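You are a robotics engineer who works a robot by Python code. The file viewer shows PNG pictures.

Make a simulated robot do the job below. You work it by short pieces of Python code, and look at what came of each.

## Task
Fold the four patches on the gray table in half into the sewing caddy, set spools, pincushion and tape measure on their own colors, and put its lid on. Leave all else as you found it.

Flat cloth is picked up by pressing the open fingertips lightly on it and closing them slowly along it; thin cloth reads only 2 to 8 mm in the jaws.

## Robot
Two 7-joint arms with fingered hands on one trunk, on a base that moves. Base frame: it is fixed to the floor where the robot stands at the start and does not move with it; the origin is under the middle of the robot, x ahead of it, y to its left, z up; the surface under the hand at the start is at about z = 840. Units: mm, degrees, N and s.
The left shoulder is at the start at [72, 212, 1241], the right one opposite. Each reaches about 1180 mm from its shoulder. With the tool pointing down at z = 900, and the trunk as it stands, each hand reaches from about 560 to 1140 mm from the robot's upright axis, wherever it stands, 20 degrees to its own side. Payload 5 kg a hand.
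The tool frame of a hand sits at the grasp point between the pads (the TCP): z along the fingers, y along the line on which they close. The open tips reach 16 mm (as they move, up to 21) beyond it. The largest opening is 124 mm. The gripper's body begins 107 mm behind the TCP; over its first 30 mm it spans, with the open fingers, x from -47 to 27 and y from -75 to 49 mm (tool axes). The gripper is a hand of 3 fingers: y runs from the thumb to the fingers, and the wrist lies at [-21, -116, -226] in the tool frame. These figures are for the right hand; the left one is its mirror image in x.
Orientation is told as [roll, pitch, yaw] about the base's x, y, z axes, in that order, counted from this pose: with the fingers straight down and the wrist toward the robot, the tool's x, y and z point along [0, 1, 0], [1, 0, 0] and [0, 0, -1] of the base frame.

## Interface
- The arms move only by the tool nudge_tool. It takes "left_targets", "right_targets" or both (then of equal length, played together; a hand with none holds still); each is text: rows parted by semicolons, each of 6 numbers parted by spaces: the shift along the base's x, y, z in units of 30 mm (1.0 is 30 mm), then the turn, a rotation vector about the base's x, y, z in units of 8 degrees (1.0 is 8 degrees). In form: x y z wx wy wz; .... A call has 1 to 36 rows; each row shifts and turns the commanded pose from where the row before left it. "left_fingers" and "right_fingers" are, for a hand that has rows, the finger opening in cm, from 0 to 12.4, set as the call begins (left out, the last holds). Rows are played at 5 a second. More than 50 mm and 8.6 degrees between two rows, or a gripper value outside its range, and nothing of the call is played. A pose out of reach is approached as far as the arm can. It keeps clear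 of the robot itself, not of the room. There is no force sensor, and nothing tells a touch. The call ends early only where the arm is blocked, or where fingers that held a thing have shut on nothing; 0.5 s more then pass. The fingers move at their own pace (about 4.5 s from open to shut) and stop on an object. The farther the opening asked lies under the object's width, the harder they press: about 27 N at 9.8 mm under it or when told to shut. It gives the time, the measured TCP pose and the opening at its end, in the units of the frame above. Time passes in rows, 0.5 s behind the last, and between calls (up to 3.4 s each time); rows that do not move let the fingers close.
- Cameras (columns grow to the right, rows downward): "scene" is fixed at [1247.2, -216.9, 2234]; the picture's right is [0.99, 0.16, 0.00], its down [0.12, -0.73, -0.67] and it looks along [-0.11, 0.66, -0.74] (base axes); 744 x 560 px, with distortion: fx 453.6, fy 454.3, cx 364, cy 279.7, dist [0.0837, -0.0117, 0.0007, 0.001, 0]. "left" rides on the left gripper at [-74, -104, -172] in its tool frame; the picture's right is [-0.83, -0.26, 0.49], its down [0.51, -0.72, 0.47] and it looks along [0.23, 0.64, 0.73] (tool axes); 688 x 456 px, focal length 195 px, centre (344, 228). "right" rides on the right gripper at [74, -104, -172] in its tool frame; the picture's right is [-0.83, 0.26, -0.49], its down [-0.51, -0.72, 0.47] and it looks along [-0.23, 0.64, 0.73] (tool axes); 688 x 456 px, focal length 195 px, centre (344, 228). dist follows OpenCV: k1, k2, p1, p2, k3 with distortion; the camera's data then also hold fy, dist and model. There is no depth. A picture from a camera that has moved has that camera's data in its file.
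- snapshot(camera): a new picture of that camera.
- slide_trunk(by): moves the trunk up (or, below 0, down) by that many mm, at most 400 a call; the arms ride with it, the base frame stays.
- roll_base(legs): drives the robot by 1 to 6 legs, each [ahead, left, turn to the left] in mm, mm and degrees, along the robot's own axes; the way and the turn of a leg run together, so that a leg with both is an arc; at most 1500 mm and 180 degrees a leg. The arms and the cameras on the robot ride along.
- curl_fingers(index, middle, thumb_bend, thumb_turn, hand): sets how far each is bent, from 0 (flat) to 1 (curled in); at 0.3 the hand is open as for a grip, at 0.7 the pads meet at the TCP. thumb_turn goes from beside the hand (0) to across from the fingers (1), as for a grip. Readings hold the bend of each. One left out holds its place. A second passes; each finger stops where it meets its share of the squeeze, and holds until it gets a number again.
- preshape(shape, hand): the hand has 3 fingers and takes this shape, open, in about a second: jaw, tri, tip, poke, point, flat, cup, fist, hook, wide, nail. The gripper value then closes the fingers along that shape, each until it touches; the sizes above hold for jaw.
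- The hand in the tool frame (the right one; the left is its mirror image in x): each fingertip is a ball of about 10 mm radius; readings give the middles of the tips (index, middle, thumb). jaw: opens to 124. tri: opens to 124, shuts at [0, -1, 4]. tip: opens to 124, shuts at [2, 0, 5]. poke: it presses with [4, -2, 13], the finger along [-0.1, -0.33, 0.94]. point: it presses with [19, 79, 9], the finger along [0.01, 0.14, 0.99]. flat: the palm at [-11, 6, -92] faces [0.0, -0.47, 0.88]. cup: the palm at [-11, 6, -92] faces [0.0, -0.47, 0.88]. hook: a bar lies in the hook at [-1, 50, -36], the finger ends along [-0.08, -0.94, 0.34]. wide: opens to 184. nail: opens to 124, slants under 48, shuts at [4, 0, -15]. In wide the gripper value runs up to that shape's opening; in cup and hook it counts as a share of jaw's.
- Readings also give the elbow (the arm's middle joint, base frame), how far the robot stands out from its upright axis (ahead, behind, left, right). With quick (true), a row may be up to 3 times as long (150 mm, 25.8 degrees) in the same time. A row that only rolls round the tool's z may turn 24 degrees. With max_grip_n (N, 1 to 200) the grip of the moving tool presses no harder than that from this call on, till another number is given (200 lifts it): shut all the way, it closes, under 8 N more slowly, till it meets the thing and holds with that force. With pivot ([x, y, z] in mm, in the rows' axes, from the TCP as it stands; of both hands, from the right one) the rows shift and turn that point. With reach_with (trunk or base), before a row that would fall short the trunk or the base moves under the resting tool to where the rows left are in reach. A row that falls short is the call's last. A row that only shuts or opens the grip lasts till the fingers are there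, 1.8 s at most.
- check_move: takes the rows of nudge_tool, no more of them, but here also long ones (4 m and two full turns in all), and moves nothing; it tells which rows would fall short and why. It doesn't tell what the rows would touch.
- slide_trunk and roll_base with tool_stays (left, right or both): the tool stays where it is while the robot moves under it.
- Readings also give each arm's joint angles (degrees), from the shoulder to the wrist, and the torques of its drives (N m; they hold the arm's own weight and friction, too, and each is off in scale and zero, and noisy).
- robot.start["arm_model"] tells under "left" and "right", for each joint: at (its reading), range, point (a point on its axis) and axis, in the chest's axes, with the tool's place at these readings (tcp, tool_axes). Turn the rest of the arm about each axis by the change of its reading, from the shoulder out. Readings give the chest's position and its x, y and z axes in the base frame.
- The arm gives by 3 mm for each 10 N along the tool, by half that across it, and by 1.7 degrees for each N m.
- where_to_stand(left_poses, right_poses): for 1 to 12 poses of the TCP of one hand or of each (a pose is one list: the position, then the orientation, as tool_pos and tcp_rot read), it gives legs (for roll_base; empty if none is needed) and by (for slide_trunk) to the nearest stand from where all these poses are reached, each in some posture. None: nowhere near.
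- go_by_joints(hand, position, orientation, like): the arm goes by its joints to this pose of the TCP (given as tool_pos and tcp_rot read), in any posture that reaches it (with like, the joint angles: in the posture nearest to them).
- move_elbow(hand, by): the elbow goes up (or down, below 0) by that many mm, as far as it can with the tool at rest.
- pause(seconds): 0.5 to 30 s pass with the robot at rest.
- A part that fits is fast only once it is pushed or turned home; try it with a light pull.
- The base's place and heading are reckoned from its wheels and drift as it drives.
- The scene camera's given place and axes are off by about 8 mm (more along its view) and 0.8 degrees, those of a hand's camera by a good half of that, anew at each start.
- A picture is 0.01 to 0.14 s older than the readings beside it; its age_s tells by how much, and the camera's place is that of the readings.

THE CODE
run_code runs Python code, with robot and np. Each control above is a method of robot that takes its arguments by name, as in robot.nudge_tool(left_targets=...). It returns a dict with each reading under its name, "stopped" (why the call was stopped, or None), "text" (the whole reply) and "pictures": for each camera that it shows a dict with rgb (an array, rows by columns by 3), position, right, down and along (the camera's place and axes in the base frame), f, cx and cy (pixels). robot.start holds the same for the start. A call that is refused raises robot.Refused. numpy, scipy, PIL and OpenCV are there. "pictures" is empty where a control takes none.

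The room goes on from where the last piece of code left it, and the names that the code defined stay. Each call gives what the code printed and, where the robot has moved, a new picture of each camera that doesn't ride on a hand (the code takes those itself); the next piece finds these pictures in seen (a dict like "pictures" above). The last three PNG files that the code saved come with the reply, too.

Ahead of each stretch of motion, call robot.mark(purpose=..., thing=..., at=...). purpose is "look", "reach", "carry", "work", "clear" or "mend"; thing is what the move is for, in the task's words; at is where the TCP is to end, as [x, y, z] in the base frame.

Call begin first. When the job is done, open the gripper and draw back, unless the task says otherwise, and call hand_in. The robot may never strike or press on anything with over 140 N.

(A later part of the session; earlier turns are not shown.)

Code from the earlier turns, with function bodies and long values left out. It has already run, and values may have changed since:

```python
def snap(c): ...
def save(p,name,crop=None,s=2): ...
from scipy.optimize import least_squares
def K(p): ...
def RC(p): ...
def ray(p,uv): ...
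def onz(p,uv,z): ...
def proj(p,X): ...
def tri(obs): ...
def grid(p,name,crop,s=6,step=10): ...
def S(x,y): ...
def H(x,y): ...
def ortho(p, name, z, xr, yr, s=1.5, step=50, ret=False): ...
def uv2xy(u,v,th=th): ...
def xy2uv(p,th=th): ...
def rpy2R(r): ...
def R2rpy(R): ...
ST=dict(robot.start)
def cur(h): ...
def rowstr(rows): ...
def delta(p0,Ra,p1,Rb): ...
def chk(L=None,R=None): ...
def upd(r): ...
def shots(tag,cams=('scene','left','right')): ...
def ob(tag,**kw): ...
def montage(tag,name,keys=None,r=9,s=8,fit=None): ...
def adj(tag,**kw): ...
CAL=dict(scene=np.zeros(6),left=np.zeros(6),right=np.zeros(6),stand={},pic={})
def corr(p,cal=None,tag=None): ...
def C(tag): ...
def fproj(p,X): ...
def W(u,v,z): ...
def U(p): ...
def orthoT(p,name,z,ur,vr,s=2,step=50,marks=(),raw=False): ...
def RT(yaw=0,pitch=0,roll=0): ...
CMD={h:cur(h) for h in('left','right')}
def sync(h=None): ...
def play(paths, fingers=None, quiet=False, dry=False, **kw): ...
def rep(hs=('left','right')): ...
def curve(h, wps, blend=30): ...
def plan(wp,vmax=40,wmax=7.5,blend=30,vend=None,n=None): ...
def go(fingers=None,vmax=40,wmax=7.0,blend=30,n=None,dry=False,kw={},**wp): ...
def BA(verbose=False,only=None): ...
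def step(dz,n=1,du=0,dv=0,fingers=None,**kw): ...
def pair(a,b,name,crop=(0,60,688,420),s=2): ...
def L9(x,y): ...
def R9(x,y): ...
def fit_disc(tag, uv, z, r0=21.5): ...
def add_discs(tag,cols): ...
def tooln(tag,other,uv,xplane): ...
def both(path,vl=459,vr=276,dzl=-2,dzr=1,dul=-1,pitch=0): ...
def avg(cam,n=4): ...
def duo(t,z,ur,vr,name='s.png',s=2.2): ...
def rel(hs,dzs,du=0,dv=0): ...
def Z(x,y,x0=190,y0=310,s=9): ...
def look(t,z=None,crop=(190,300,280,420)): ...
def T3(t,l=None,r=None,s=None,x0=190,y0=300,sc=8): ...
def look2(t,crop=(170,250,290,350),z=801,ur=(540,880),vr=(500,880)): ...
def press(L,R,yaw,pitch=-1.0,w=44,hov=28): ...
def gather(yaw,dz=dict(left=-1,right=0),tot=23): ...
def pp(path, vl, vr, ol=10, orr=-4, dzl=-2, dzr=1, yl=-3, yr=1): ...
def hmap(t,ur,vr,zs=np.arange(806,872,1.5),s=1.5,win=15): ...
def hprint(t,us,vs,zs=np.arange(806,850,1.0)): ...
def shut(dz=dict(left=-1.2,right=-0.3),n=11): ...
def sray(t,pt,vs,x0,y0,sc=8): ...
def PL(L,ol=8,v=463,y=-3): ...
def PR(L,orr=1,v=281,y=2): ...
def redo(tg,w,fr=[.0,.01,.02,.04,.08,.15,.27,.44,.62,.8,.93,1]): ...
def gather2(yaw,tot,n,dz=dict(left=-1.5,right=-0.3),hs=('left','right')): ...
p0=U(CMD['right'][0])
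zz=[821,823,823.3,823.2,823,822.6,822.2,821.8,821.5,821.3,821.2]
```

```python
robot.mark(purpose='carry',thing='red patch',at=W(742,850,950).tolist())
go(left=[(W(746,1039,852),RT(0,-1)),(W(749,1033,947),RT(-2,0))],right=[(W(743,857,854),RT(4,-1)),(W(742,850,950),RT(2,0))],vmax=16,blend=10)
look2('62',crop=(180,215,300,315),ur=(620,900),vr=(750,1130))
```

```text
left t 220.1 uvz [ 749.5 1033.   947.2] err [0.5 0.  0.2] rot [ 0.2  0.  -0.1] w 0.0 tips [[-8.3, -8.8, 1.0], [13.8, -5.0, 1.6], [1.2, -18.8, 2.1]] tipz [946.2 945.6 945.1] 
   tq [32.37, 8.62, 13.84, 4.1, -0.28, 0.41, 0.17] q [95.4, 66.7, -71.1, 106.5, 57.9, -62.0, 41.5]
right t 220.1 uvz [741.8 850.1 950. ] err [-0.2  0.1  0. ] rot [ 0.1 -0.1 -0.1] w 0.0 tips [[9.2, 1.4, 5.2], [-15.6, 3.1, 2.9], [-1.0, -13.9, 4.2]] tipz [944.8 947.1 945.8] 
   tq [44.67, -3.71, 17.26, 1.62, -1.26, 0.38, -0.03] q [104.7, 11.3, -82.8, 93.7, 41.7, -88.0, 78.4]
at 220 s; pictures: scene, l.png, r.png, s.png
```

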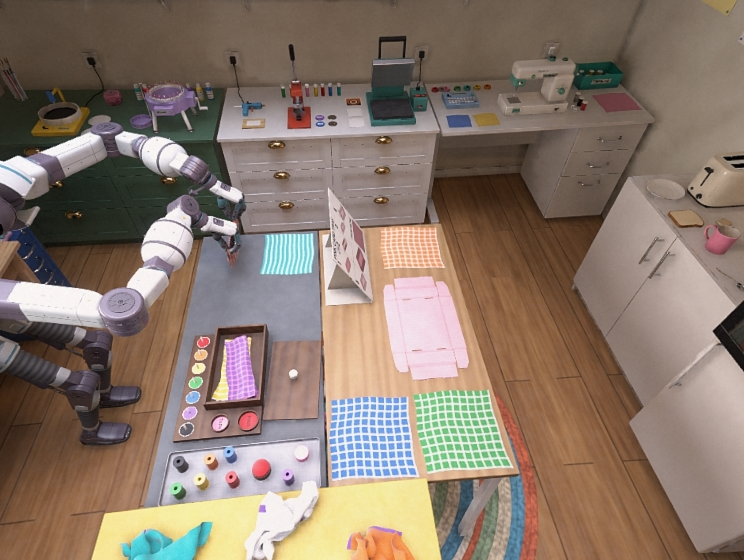

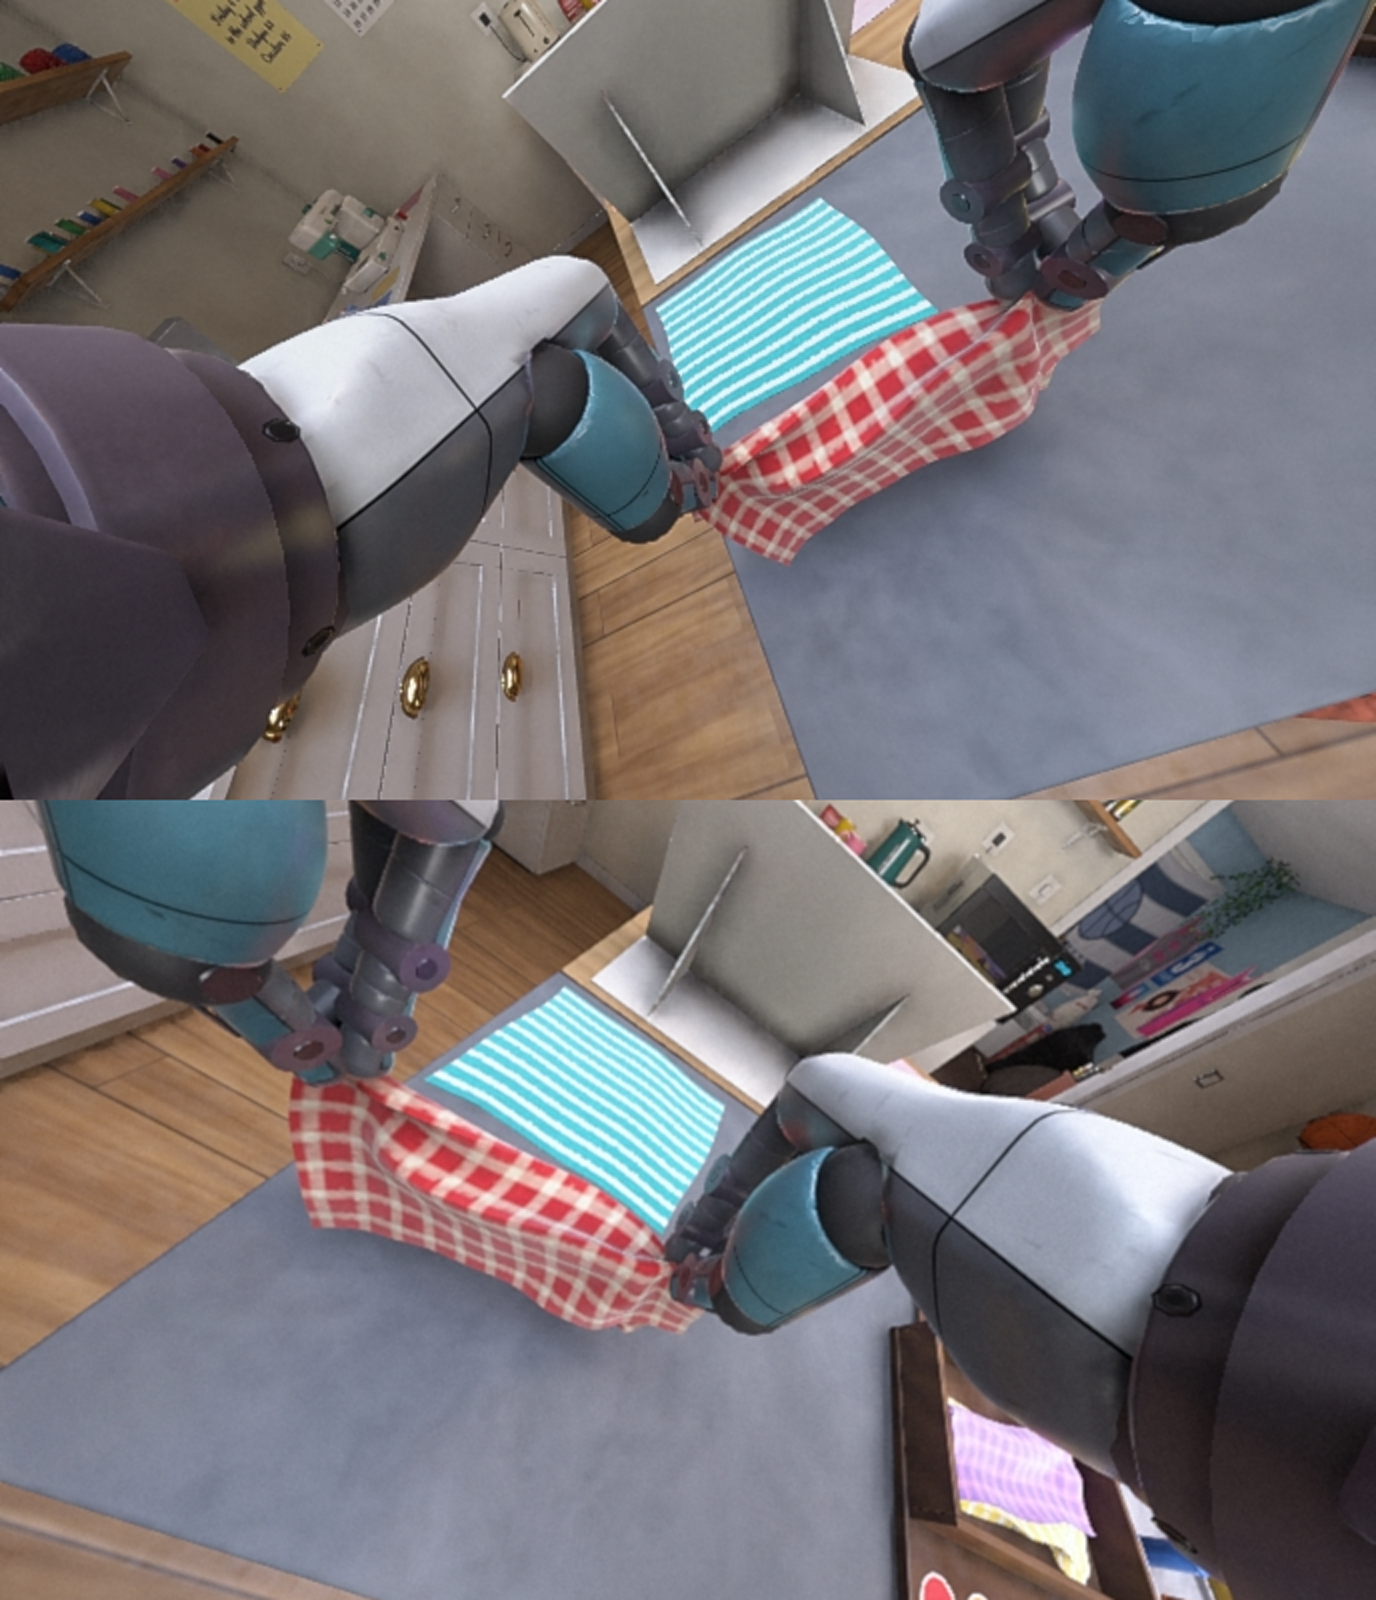

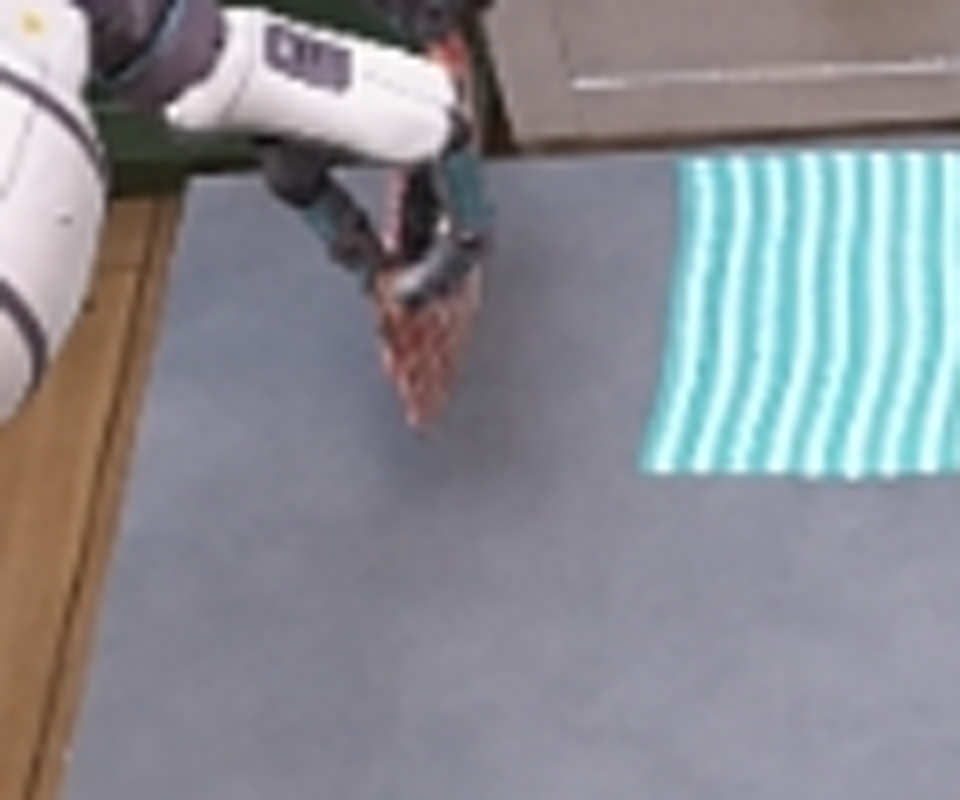

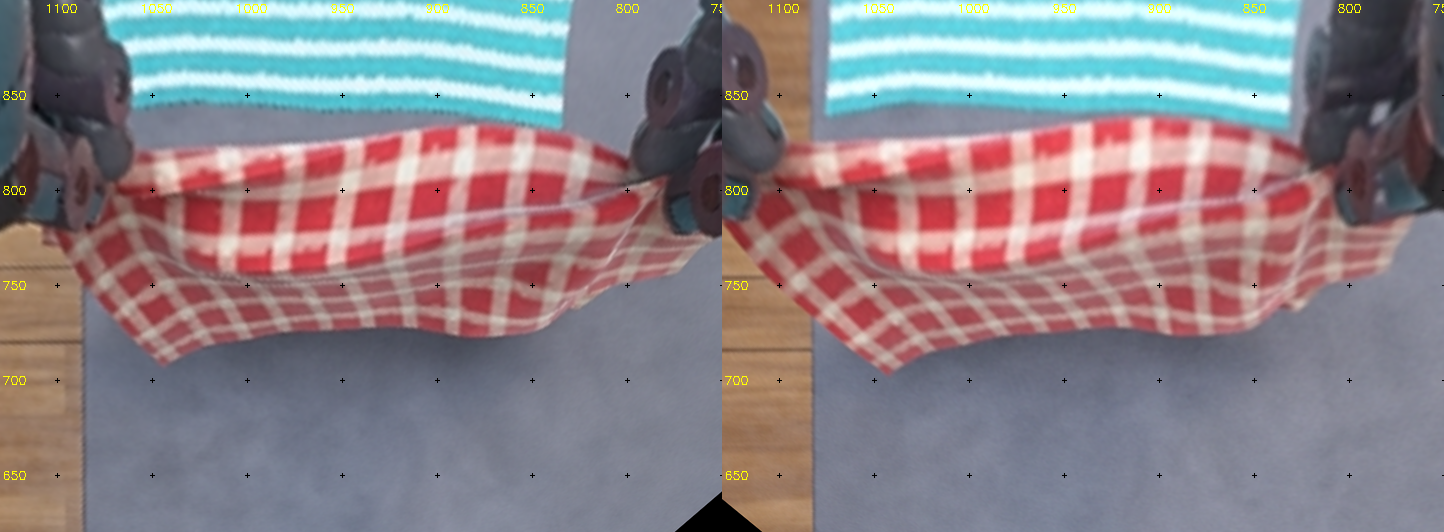

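```python
al=avg('left',4);ar=avg('right',4)
save(al,'l.png',(330,170,570,335),6)
save(ar,'r.png',(130,160,370,320),6)
save(avg('scene',8),'s.png',(205,210,260,280),12)
print('NL',T3('62',l=(789,564),r=(313,1227)))
print('NR',T3('62',l=(1097,331),r=(683,1333)))
print('FR',T3('62',l=(1045,389),r=(626,1332)),T3('62',l=(1045,389),r=(626,1332),s=(420,432),x0=180,y0=215))
```

```text
NL (array([ 705.4, 1043.1,  801. ]), [[0.7, 1.6], [1.7, -1.5]])
NR (array([746.7, 792.4, 829.4]), [[-0.4, -0.8], [-0.4, 0.5]])
FR (array([737.8, 826.2, 798.7]), [[-0.0, -0.0], [-0.0, 0.0]]) (array([728. , 838.3, 831.7]), [[1.7, -0.8], [-1.2, -1.3], [-0.2, 0.2]])
at 221 s; pictures: l.png, r.png, s.png
```

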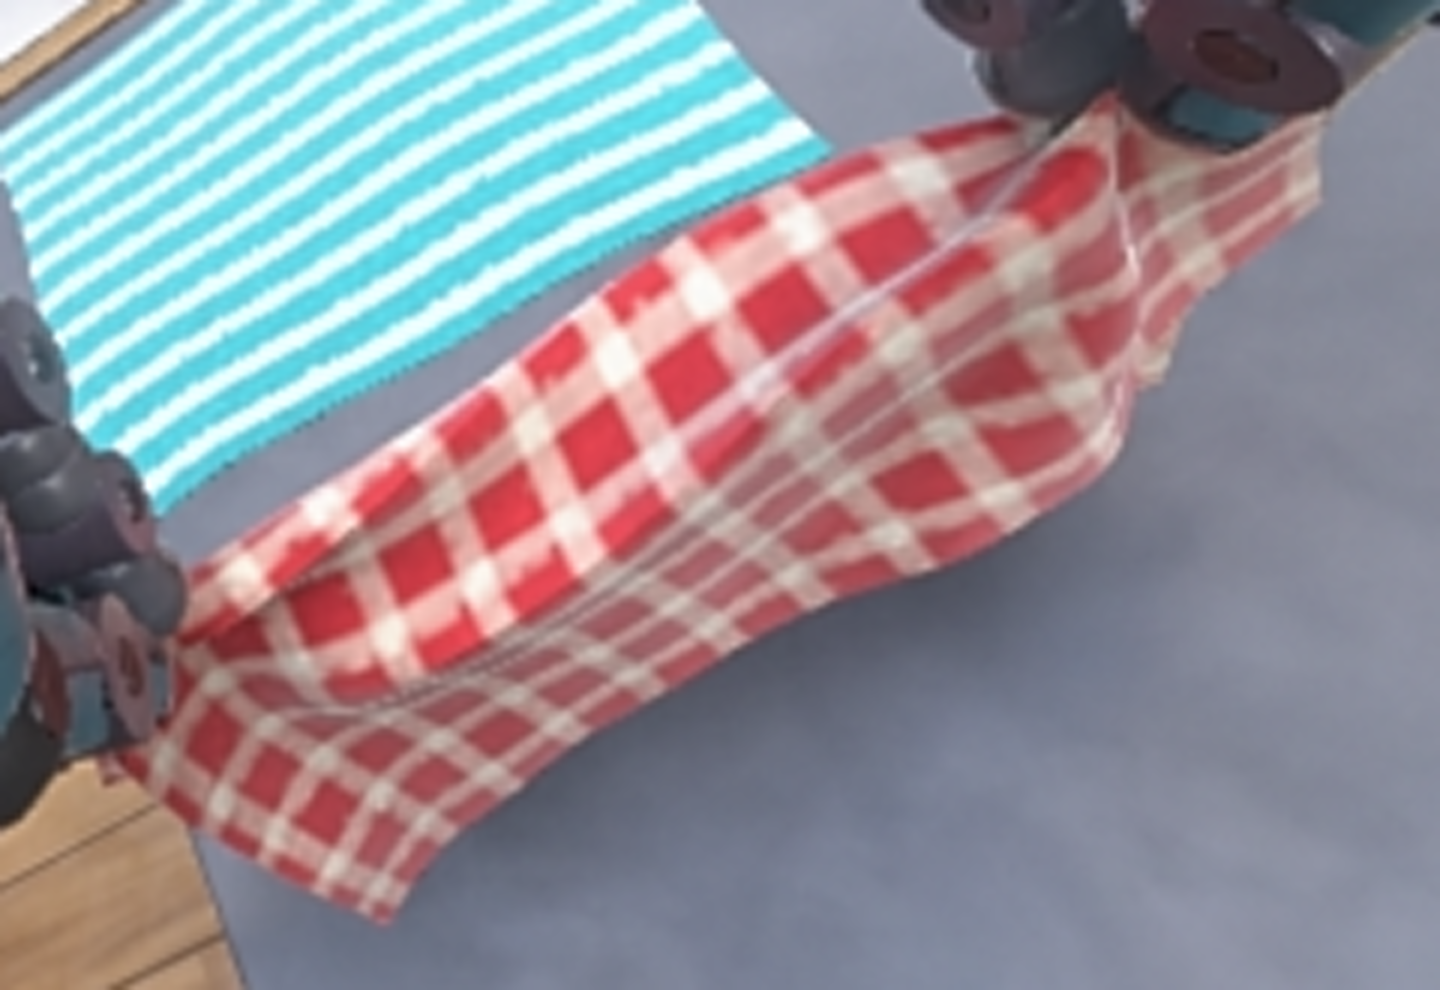

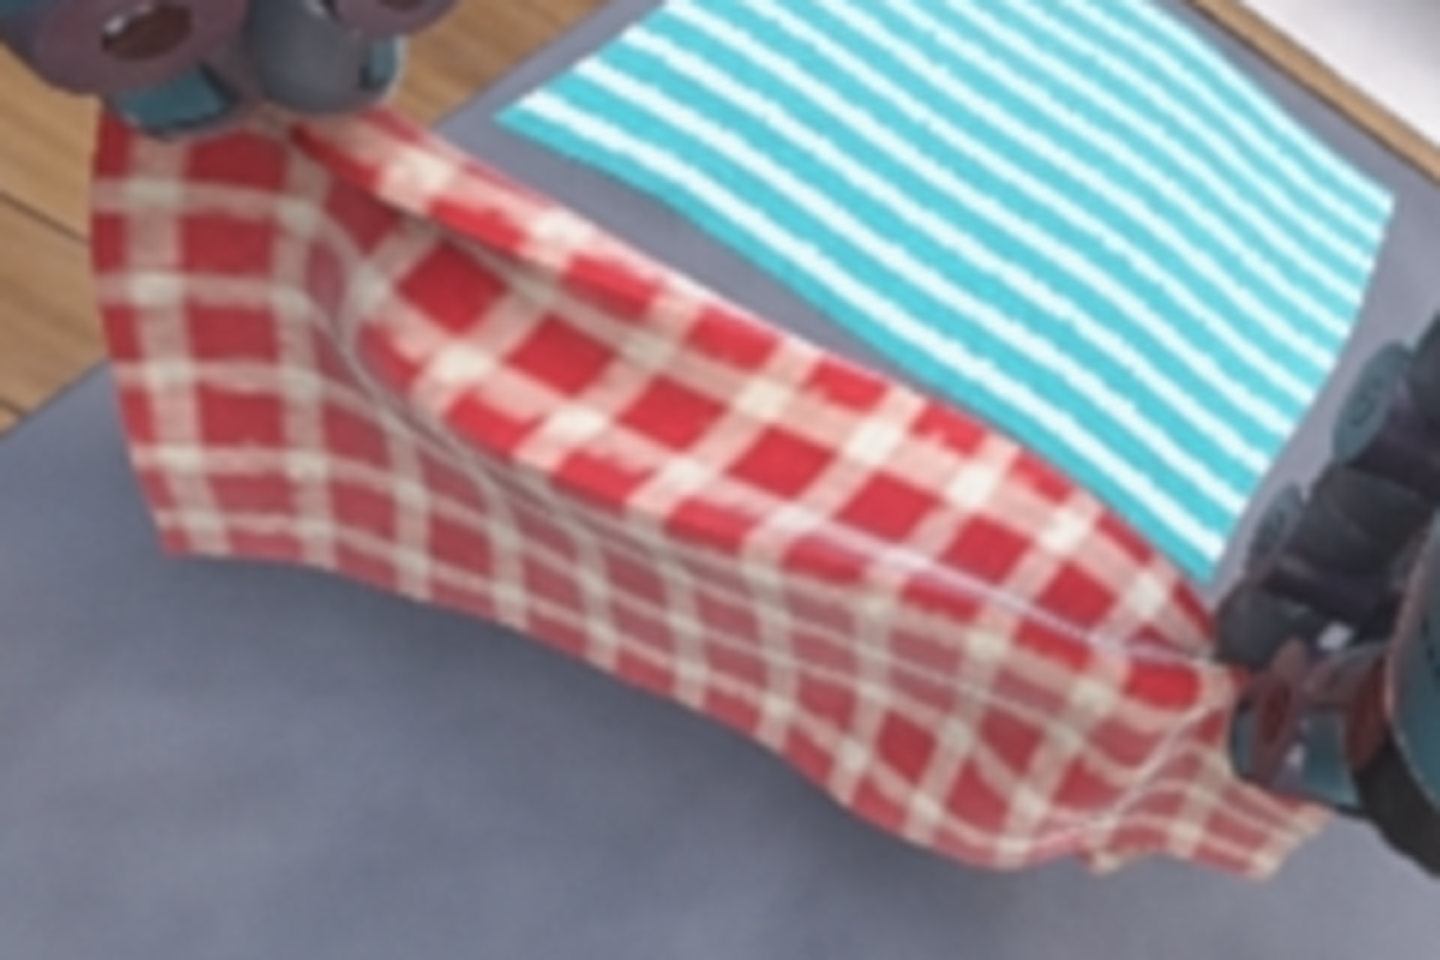

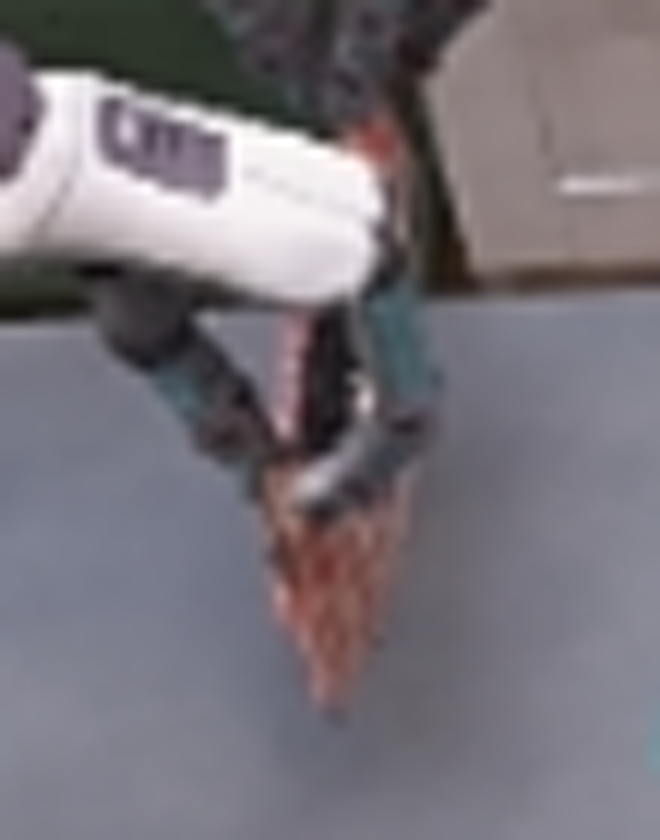

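```python
def relcal(t,pairs,z,h='r'):
    # shift one hand camera so that matched points triangulate at height z
    base=np.array(CAL['pic'][t+h],float).copy();o='l' if h=='r' else 'r'
    def f(x):
        CAL['pic'][t+h]=base+np.r_[x,0,0,0]
        r=[]
        for a,b in pairs:
            r+=list((onz(C(t+'l'),a,z)-onz(C(t+'r'),b,z))[:2])
        return np.r_[r,x*0.15]
    s=least_squares(f,np.zeros(3));print('shift',U(s.x),'res',np.round(f(s.x)[:-3],1))
prs=[(L9(937,311),R9(667,1229)),(L9(821,198),R9(724,1107)),(L9(657,310),R9(566,987))]
prs[0]=(Z(833,150,330,170,6),Z(1210,580,130,160,6));prs[1]=(L9(821,198),Z(1394,198,130,160,6))
relcal('62',prs,800)
for nm,a,b in [('NL',(390,925),(165,553)),('N2',(455,835),(320,568)),('N3',(520,788),(418,600)),('N5',(668,690),(605,668)),('N7',(825,605),(780,750)),('N9',(1020,530),(925,845)),('N10',(1110,470),(1010,868)),('NR',(1320,205),(1272,880)),('FR',(1162,383),(1098,875))]:
    X,e=tri([(C('62l'),Z(*a,330,170,6)),(C('62r'),Z(*b,130,160,6))]);print(nm,U(X),np.round(e,1).tolist())
print(sray('62',(328,715),(825,835,845),205,210,12))
```

```text
shift [-0.2  3.  -3.5] res [ 2.5 -0.2 -0.3 -1.3 -2.2  1.6]
NL [ 702.9 1042.   809.2] [[0.2, 0.5], [0.6, -0.4]]
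N2 [ 711.6 1015.8  819.9] [[0.4, 0.9], [0.9, -0.8]]
N3 [713.4 996.2 825.1] [[0.4, 0.9], [0.8, -0.8]]
N5 [713.8 956.5 842.2] [[0.4, 0.9], [0.7, -0.8]]
N7 [718.9 918.2 829.4] [[0.3, 0.5], [0.4, -0.4]]
N9 [712.7 881.2 838.8] [[0.3, 0.5], [0.3, -0.4]]
N10 [713.9 863.6 846.3] [[0.0, 0.0], [0.0, -0.0]]
NR [733.9 810.8 863.1] [[0.3, 0.5], [0.3, -0.4]]
FR [725.4 841.8 837.7] [[0.5, 0.9], [0.5, -0.7]]
[[731.6, 825.0, 843.1], [728.4, 835.0, 832.7], [725.3, 845.0, 822.3]]
at 221 s; pictures: none, as the robot has not moved
```

```python
kL=dict(ol=13,v=462,y=-2.5);kR=dict(orr=6,v=282,y=2.5)
robot.mark(purpose='carry',thing='red patch',at=W(876,282,960).tolist())
go(left=PL([(765,1012,0,470),(862,1016,0,25),(870,990,0,0)],**kL),right=PR([(765,985,0,470),(862,986,0,25),(870,960,0,0)],**kR),vmax=32,blend=35)
look('63');duo('63',846,(700,920),(200,540),s=2.0)
```

```text
left t 226.0 uvz [883.7 462.1 990.6] err [0.7 0.1 0.6] rot [ 0.1  0.  -0. ] w 0.0 tips [[-8.3, -8.8, 1.0], [13.8, -5.0, 1.6], [1.2, -18.8, 2.1]] tipz [989.6 989.  988.5] 
   tq [50.91, -2.75, 10.97, 5.55, -0.92, 0.28, 0.18] q [108.1, 2.2, -78.0, 66.3, 44.8, -78.1, 61.0]
right t 226.0 uvz [875.8 282.9 961. ] err [-0.2  0.9  1. ] rot [0.2 0.1 0.1] w 0.0 tips [[9.2, 1.4, 5.2], [-15.6, 3.1, 2.9], [-1.0, -13.9, 4.2]] tipz [955.8 958.  956.8] 
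   tq [39.15, 5.16, 17.42, 1.73, -0.53, 1.12, 0.05] q [102.4, 55.3, -74.4, 84.4, 64.1, -59.5, 29.9]
at 226 s; pictures: scene, l.png, r.png, s.png
```

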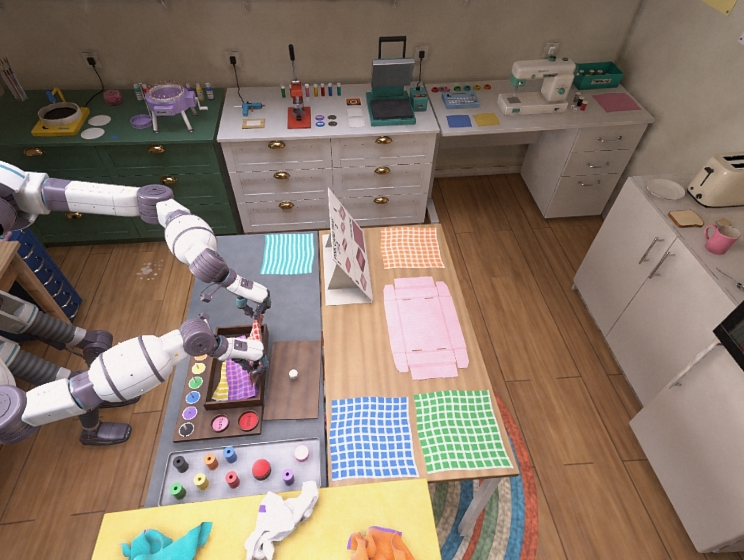

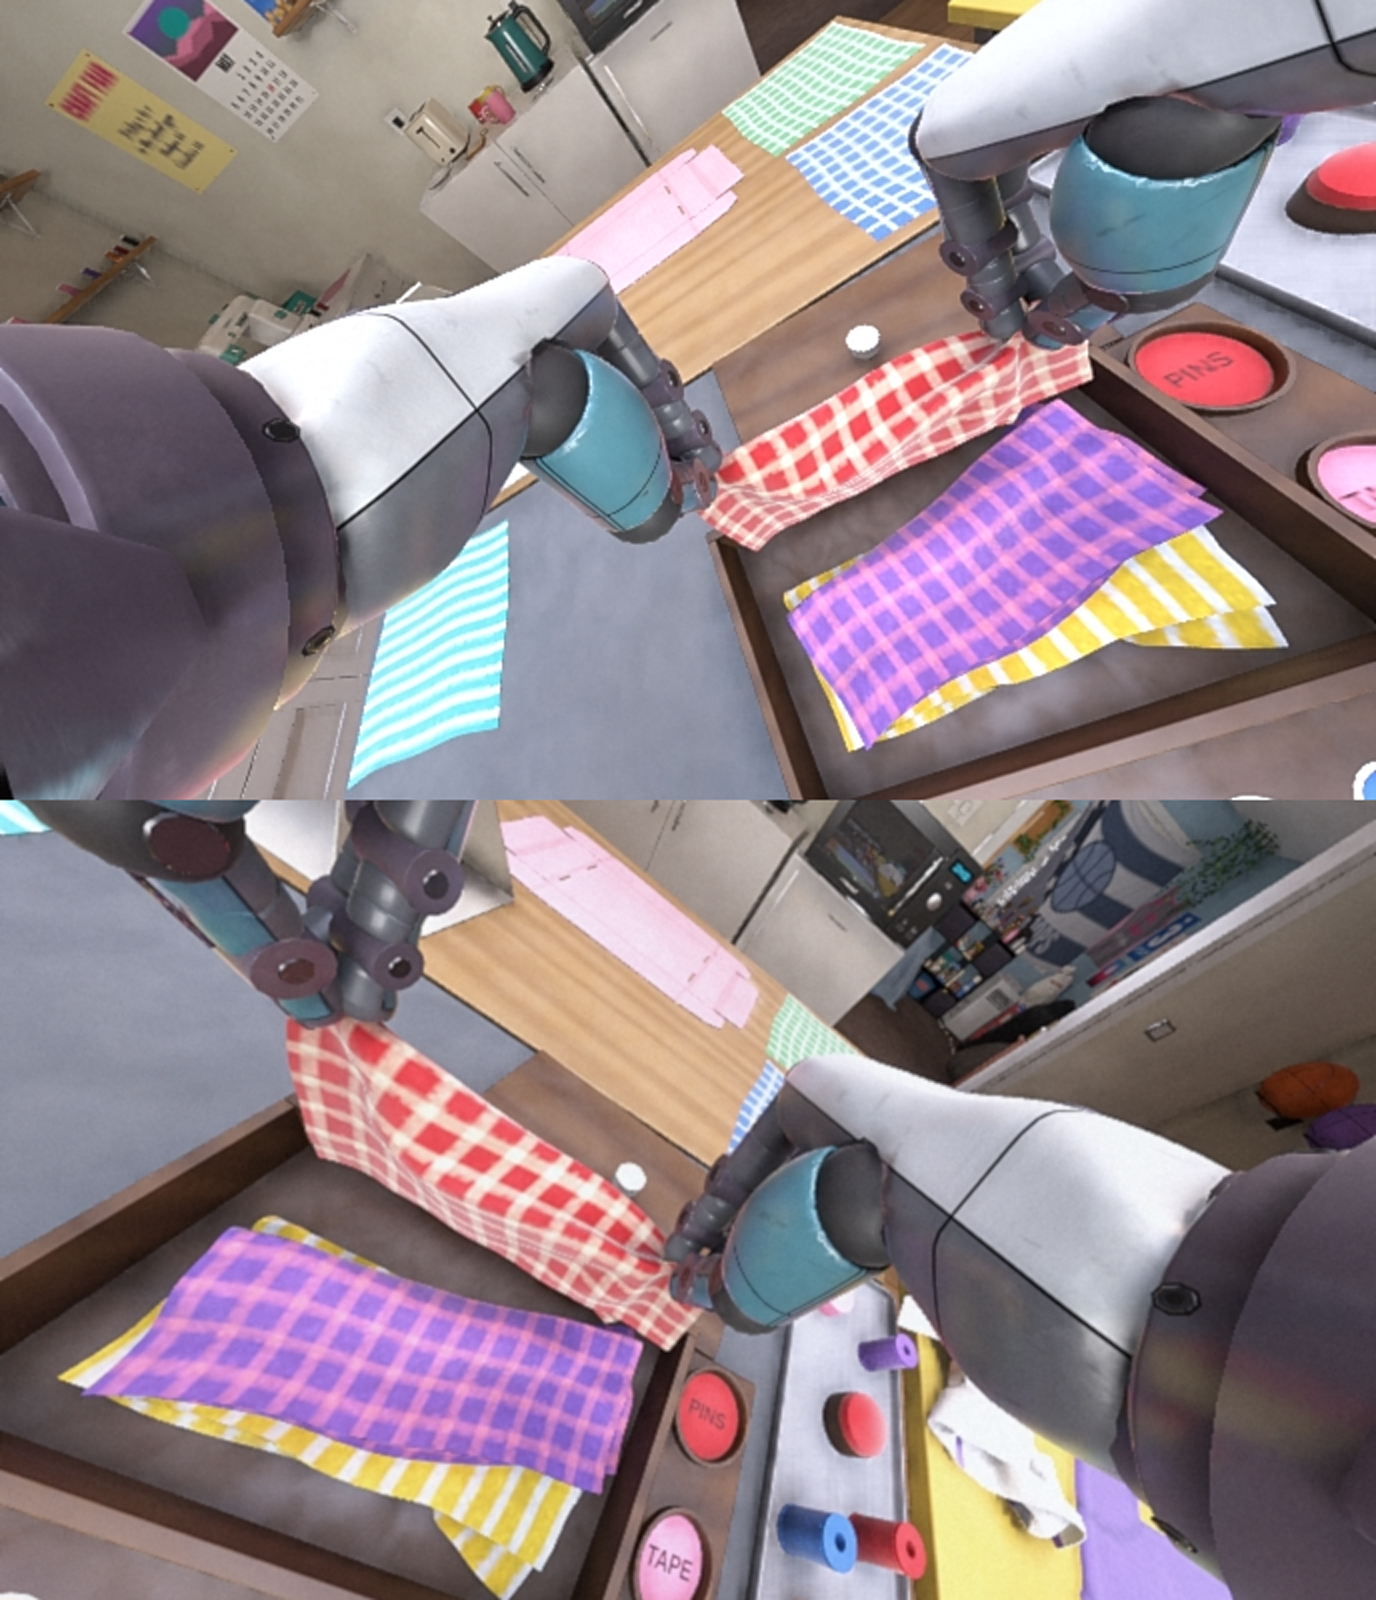

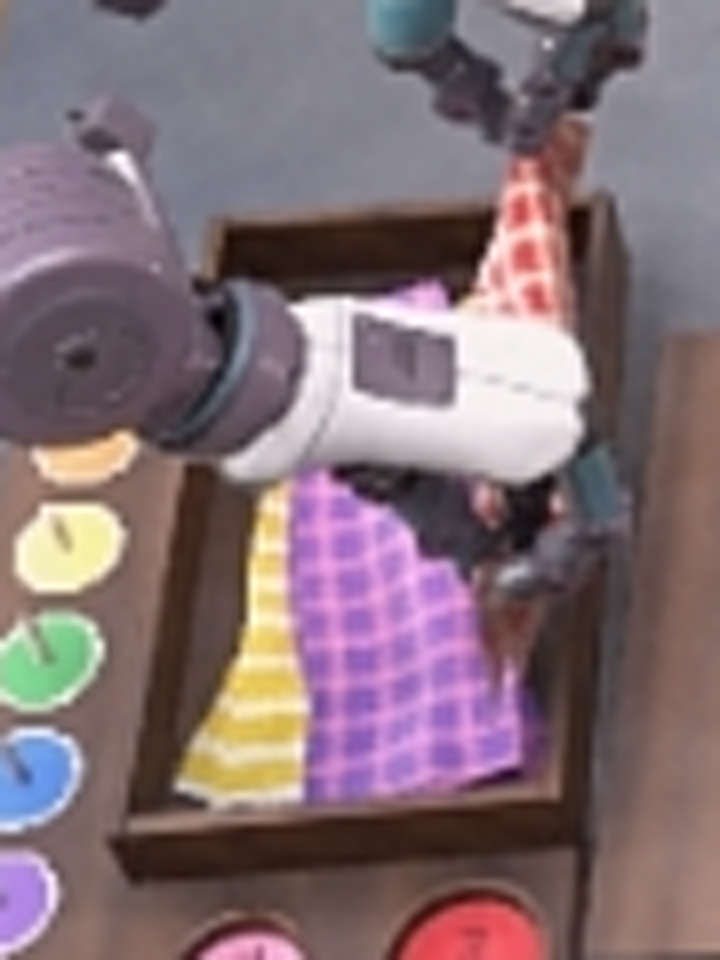

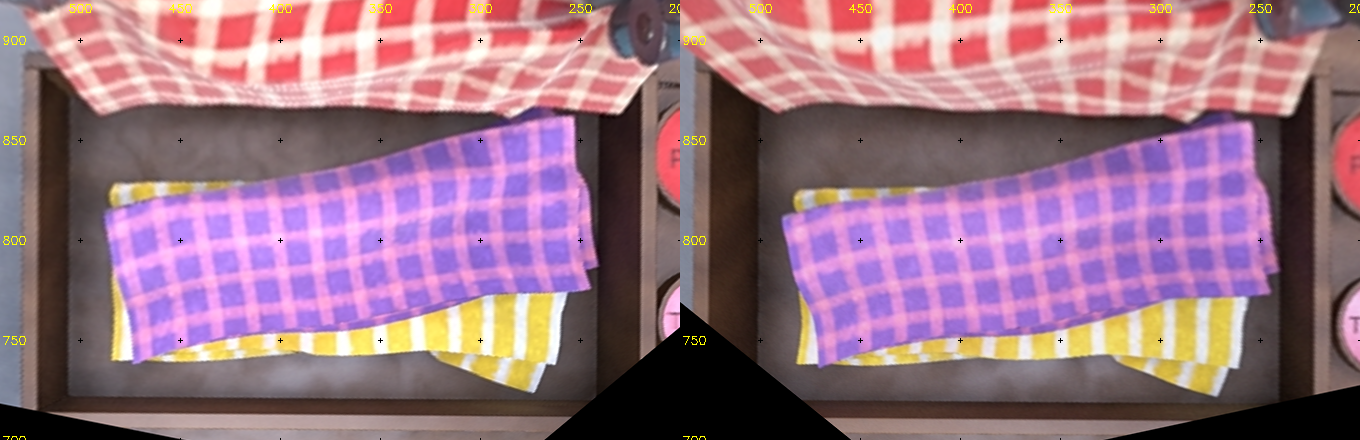

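```python
al=avg('left',4);ar=avg('right',4)
save(al,'l.png',(330,190,570,330),6)
save(ar,'r.png',(130,140,370,330),6)
save(avg('scene',8),'s.png',(230,305,280,405),10)
print('rimFL',T3('63',l=(708,538),r=(292,1094)),'purple',T3('63',l=(869,748),r=(82,1396)),T3('63',l=(1222,511),r=(600,1495)),T3('63',l=(1060,400),r=(642,1341)))
print('NL',T3('63',l=(754,550),r=(320,1158)))
print('NR',T3('63',l=(1092,381),r=(670,1351)))
print('FR',T3('63',l=(1010,423),r=(608,1325)))
```

```text
rimFL (array([881. , 517.1, 868.7]), [[0.1, 0.5], [0.7, -0.3]]) purple (array([736.1, 473.9, 837.1]), [[0.7, 1.5], [2.1, -1.7]]) (array([774.4, 243.4, 842.1]), [[1.6, 1.4], [0.7, -1.6]]) (array([856.5, 259.8, 859.1]), [[0.1, 0.4], [0.3, -0.3]])
NL (array([865.6, 493.3, 840.6]), [[0.0, 0.0], [0.0, -0.0]])
NR (array([858.1, 239.2, 861.5]), [[-0.0, -0.3], [-0.2, 0.1]])
FR (array([870.2, 275.2, 811.9]), [[0.2, 0.6], [0.4, -0.4]])
at 227 s; pictures: l.png, r.png, s.png
```

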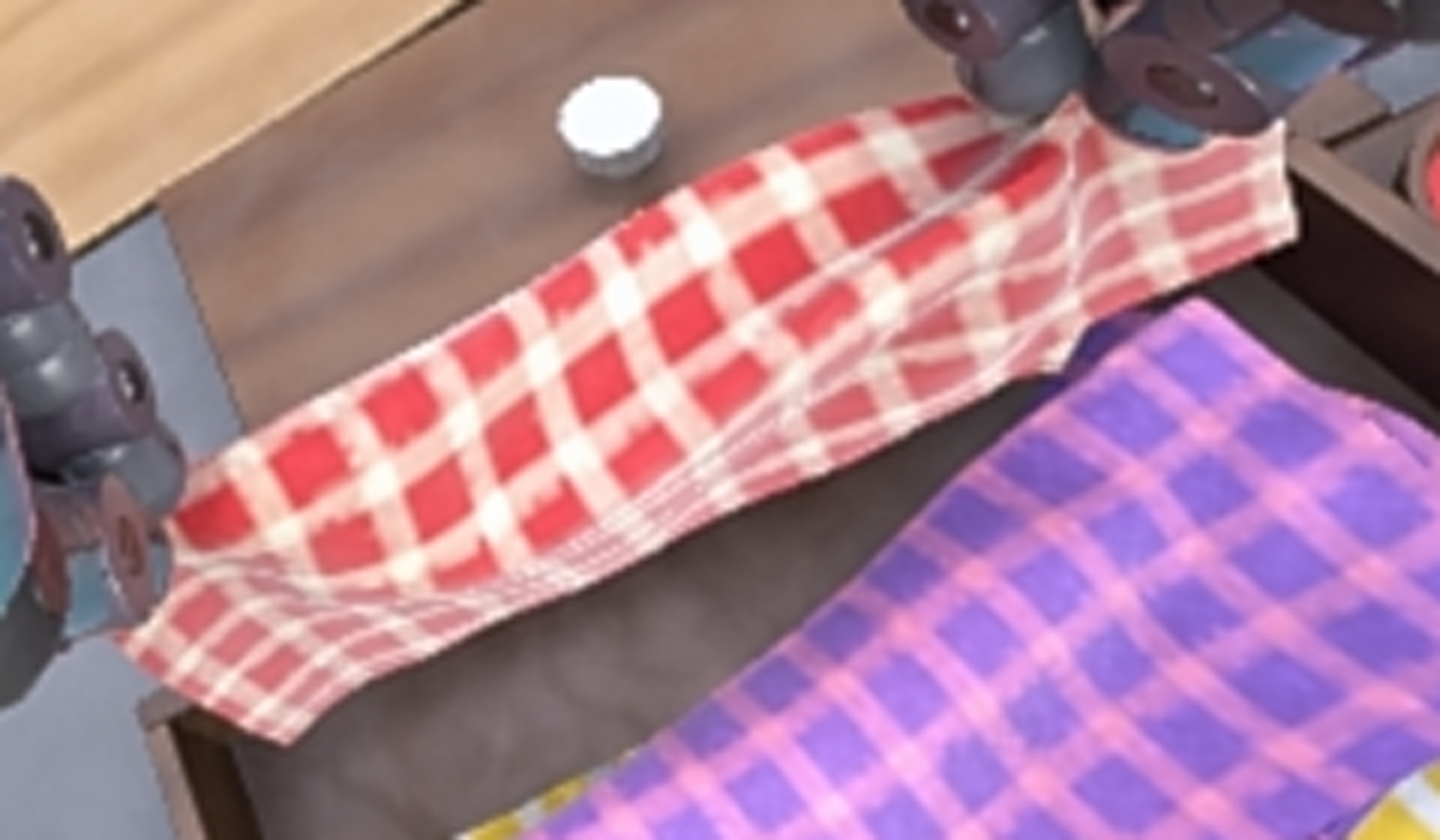

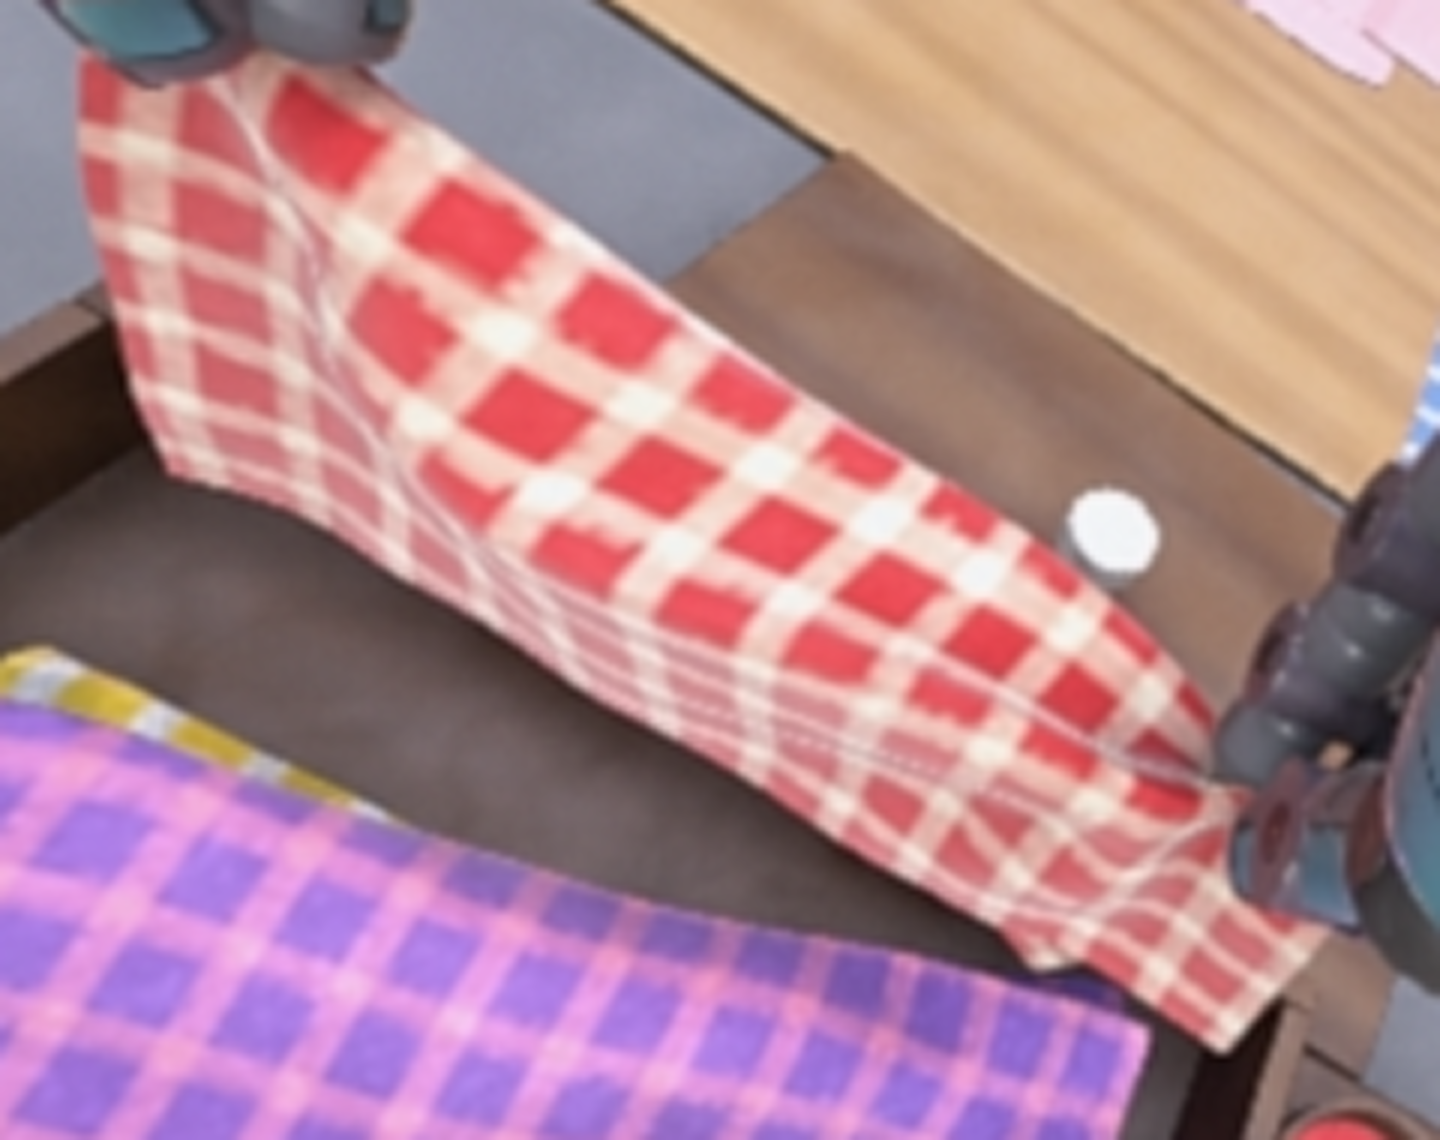

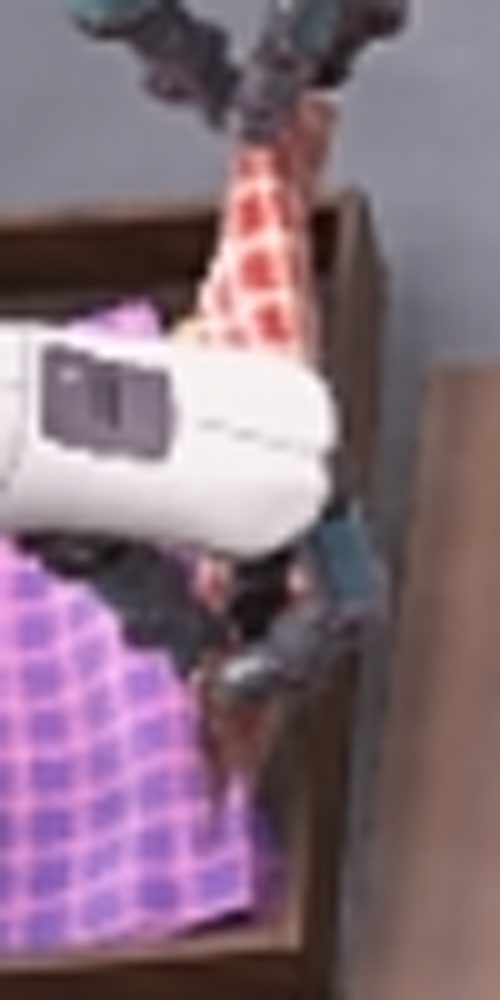

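```python
robot.mark(purpose='work',thing='red patch',at=W(806,282,922).tolist())
go(left=PL([(836,975),(806,964),(804,952),(828,938)],**kL),right=PR([(838,946),(812,934),(804,927),(802,922)],**kR),vmax=11,blend=8)
look('64');duo('64',846,(700,920),(200,540),s=2.0)
```

```text
left t 229.6 uvz [841.5 461.6 938.1] err [ 0.5 -0.4  0.1] rot [ 0.1  0.  -0. ] w 0.0 tips [[-8.3, -8.8, 1.0], [13.8, -5.0, 1.6], [1.2, -18.8, 2.1]] tipz [937.1 936.5 936. ] 
   tq [50.33, -3.51, 12.04, 6.28, -0.95, 0.22, 0.22] q [104.2, 4.9, -80.5, 74.4, 41.5, -79.0, 67.0]
right t 229.6 uvz [807.9 282.1 922.7] err [-0.1  0.1  0.7] rot [0.1 0.  0. ] w 0.0 tips [[9.2, 1.4, 5.2], [-15.6, 3.1, 2.9], [-1.0, -13.9, 4.2]] tipz [917.5 919.8 918.5] 
   tq [36.25, 7.65, 18.47, 1.04, -0.56, 0.95, 0.0] q [98.4, 62.3, -76.0, 96.0, 60.0, -57.1, 37.1]
at 230 s; pictures: scene, l.png, r.png, s.png
```

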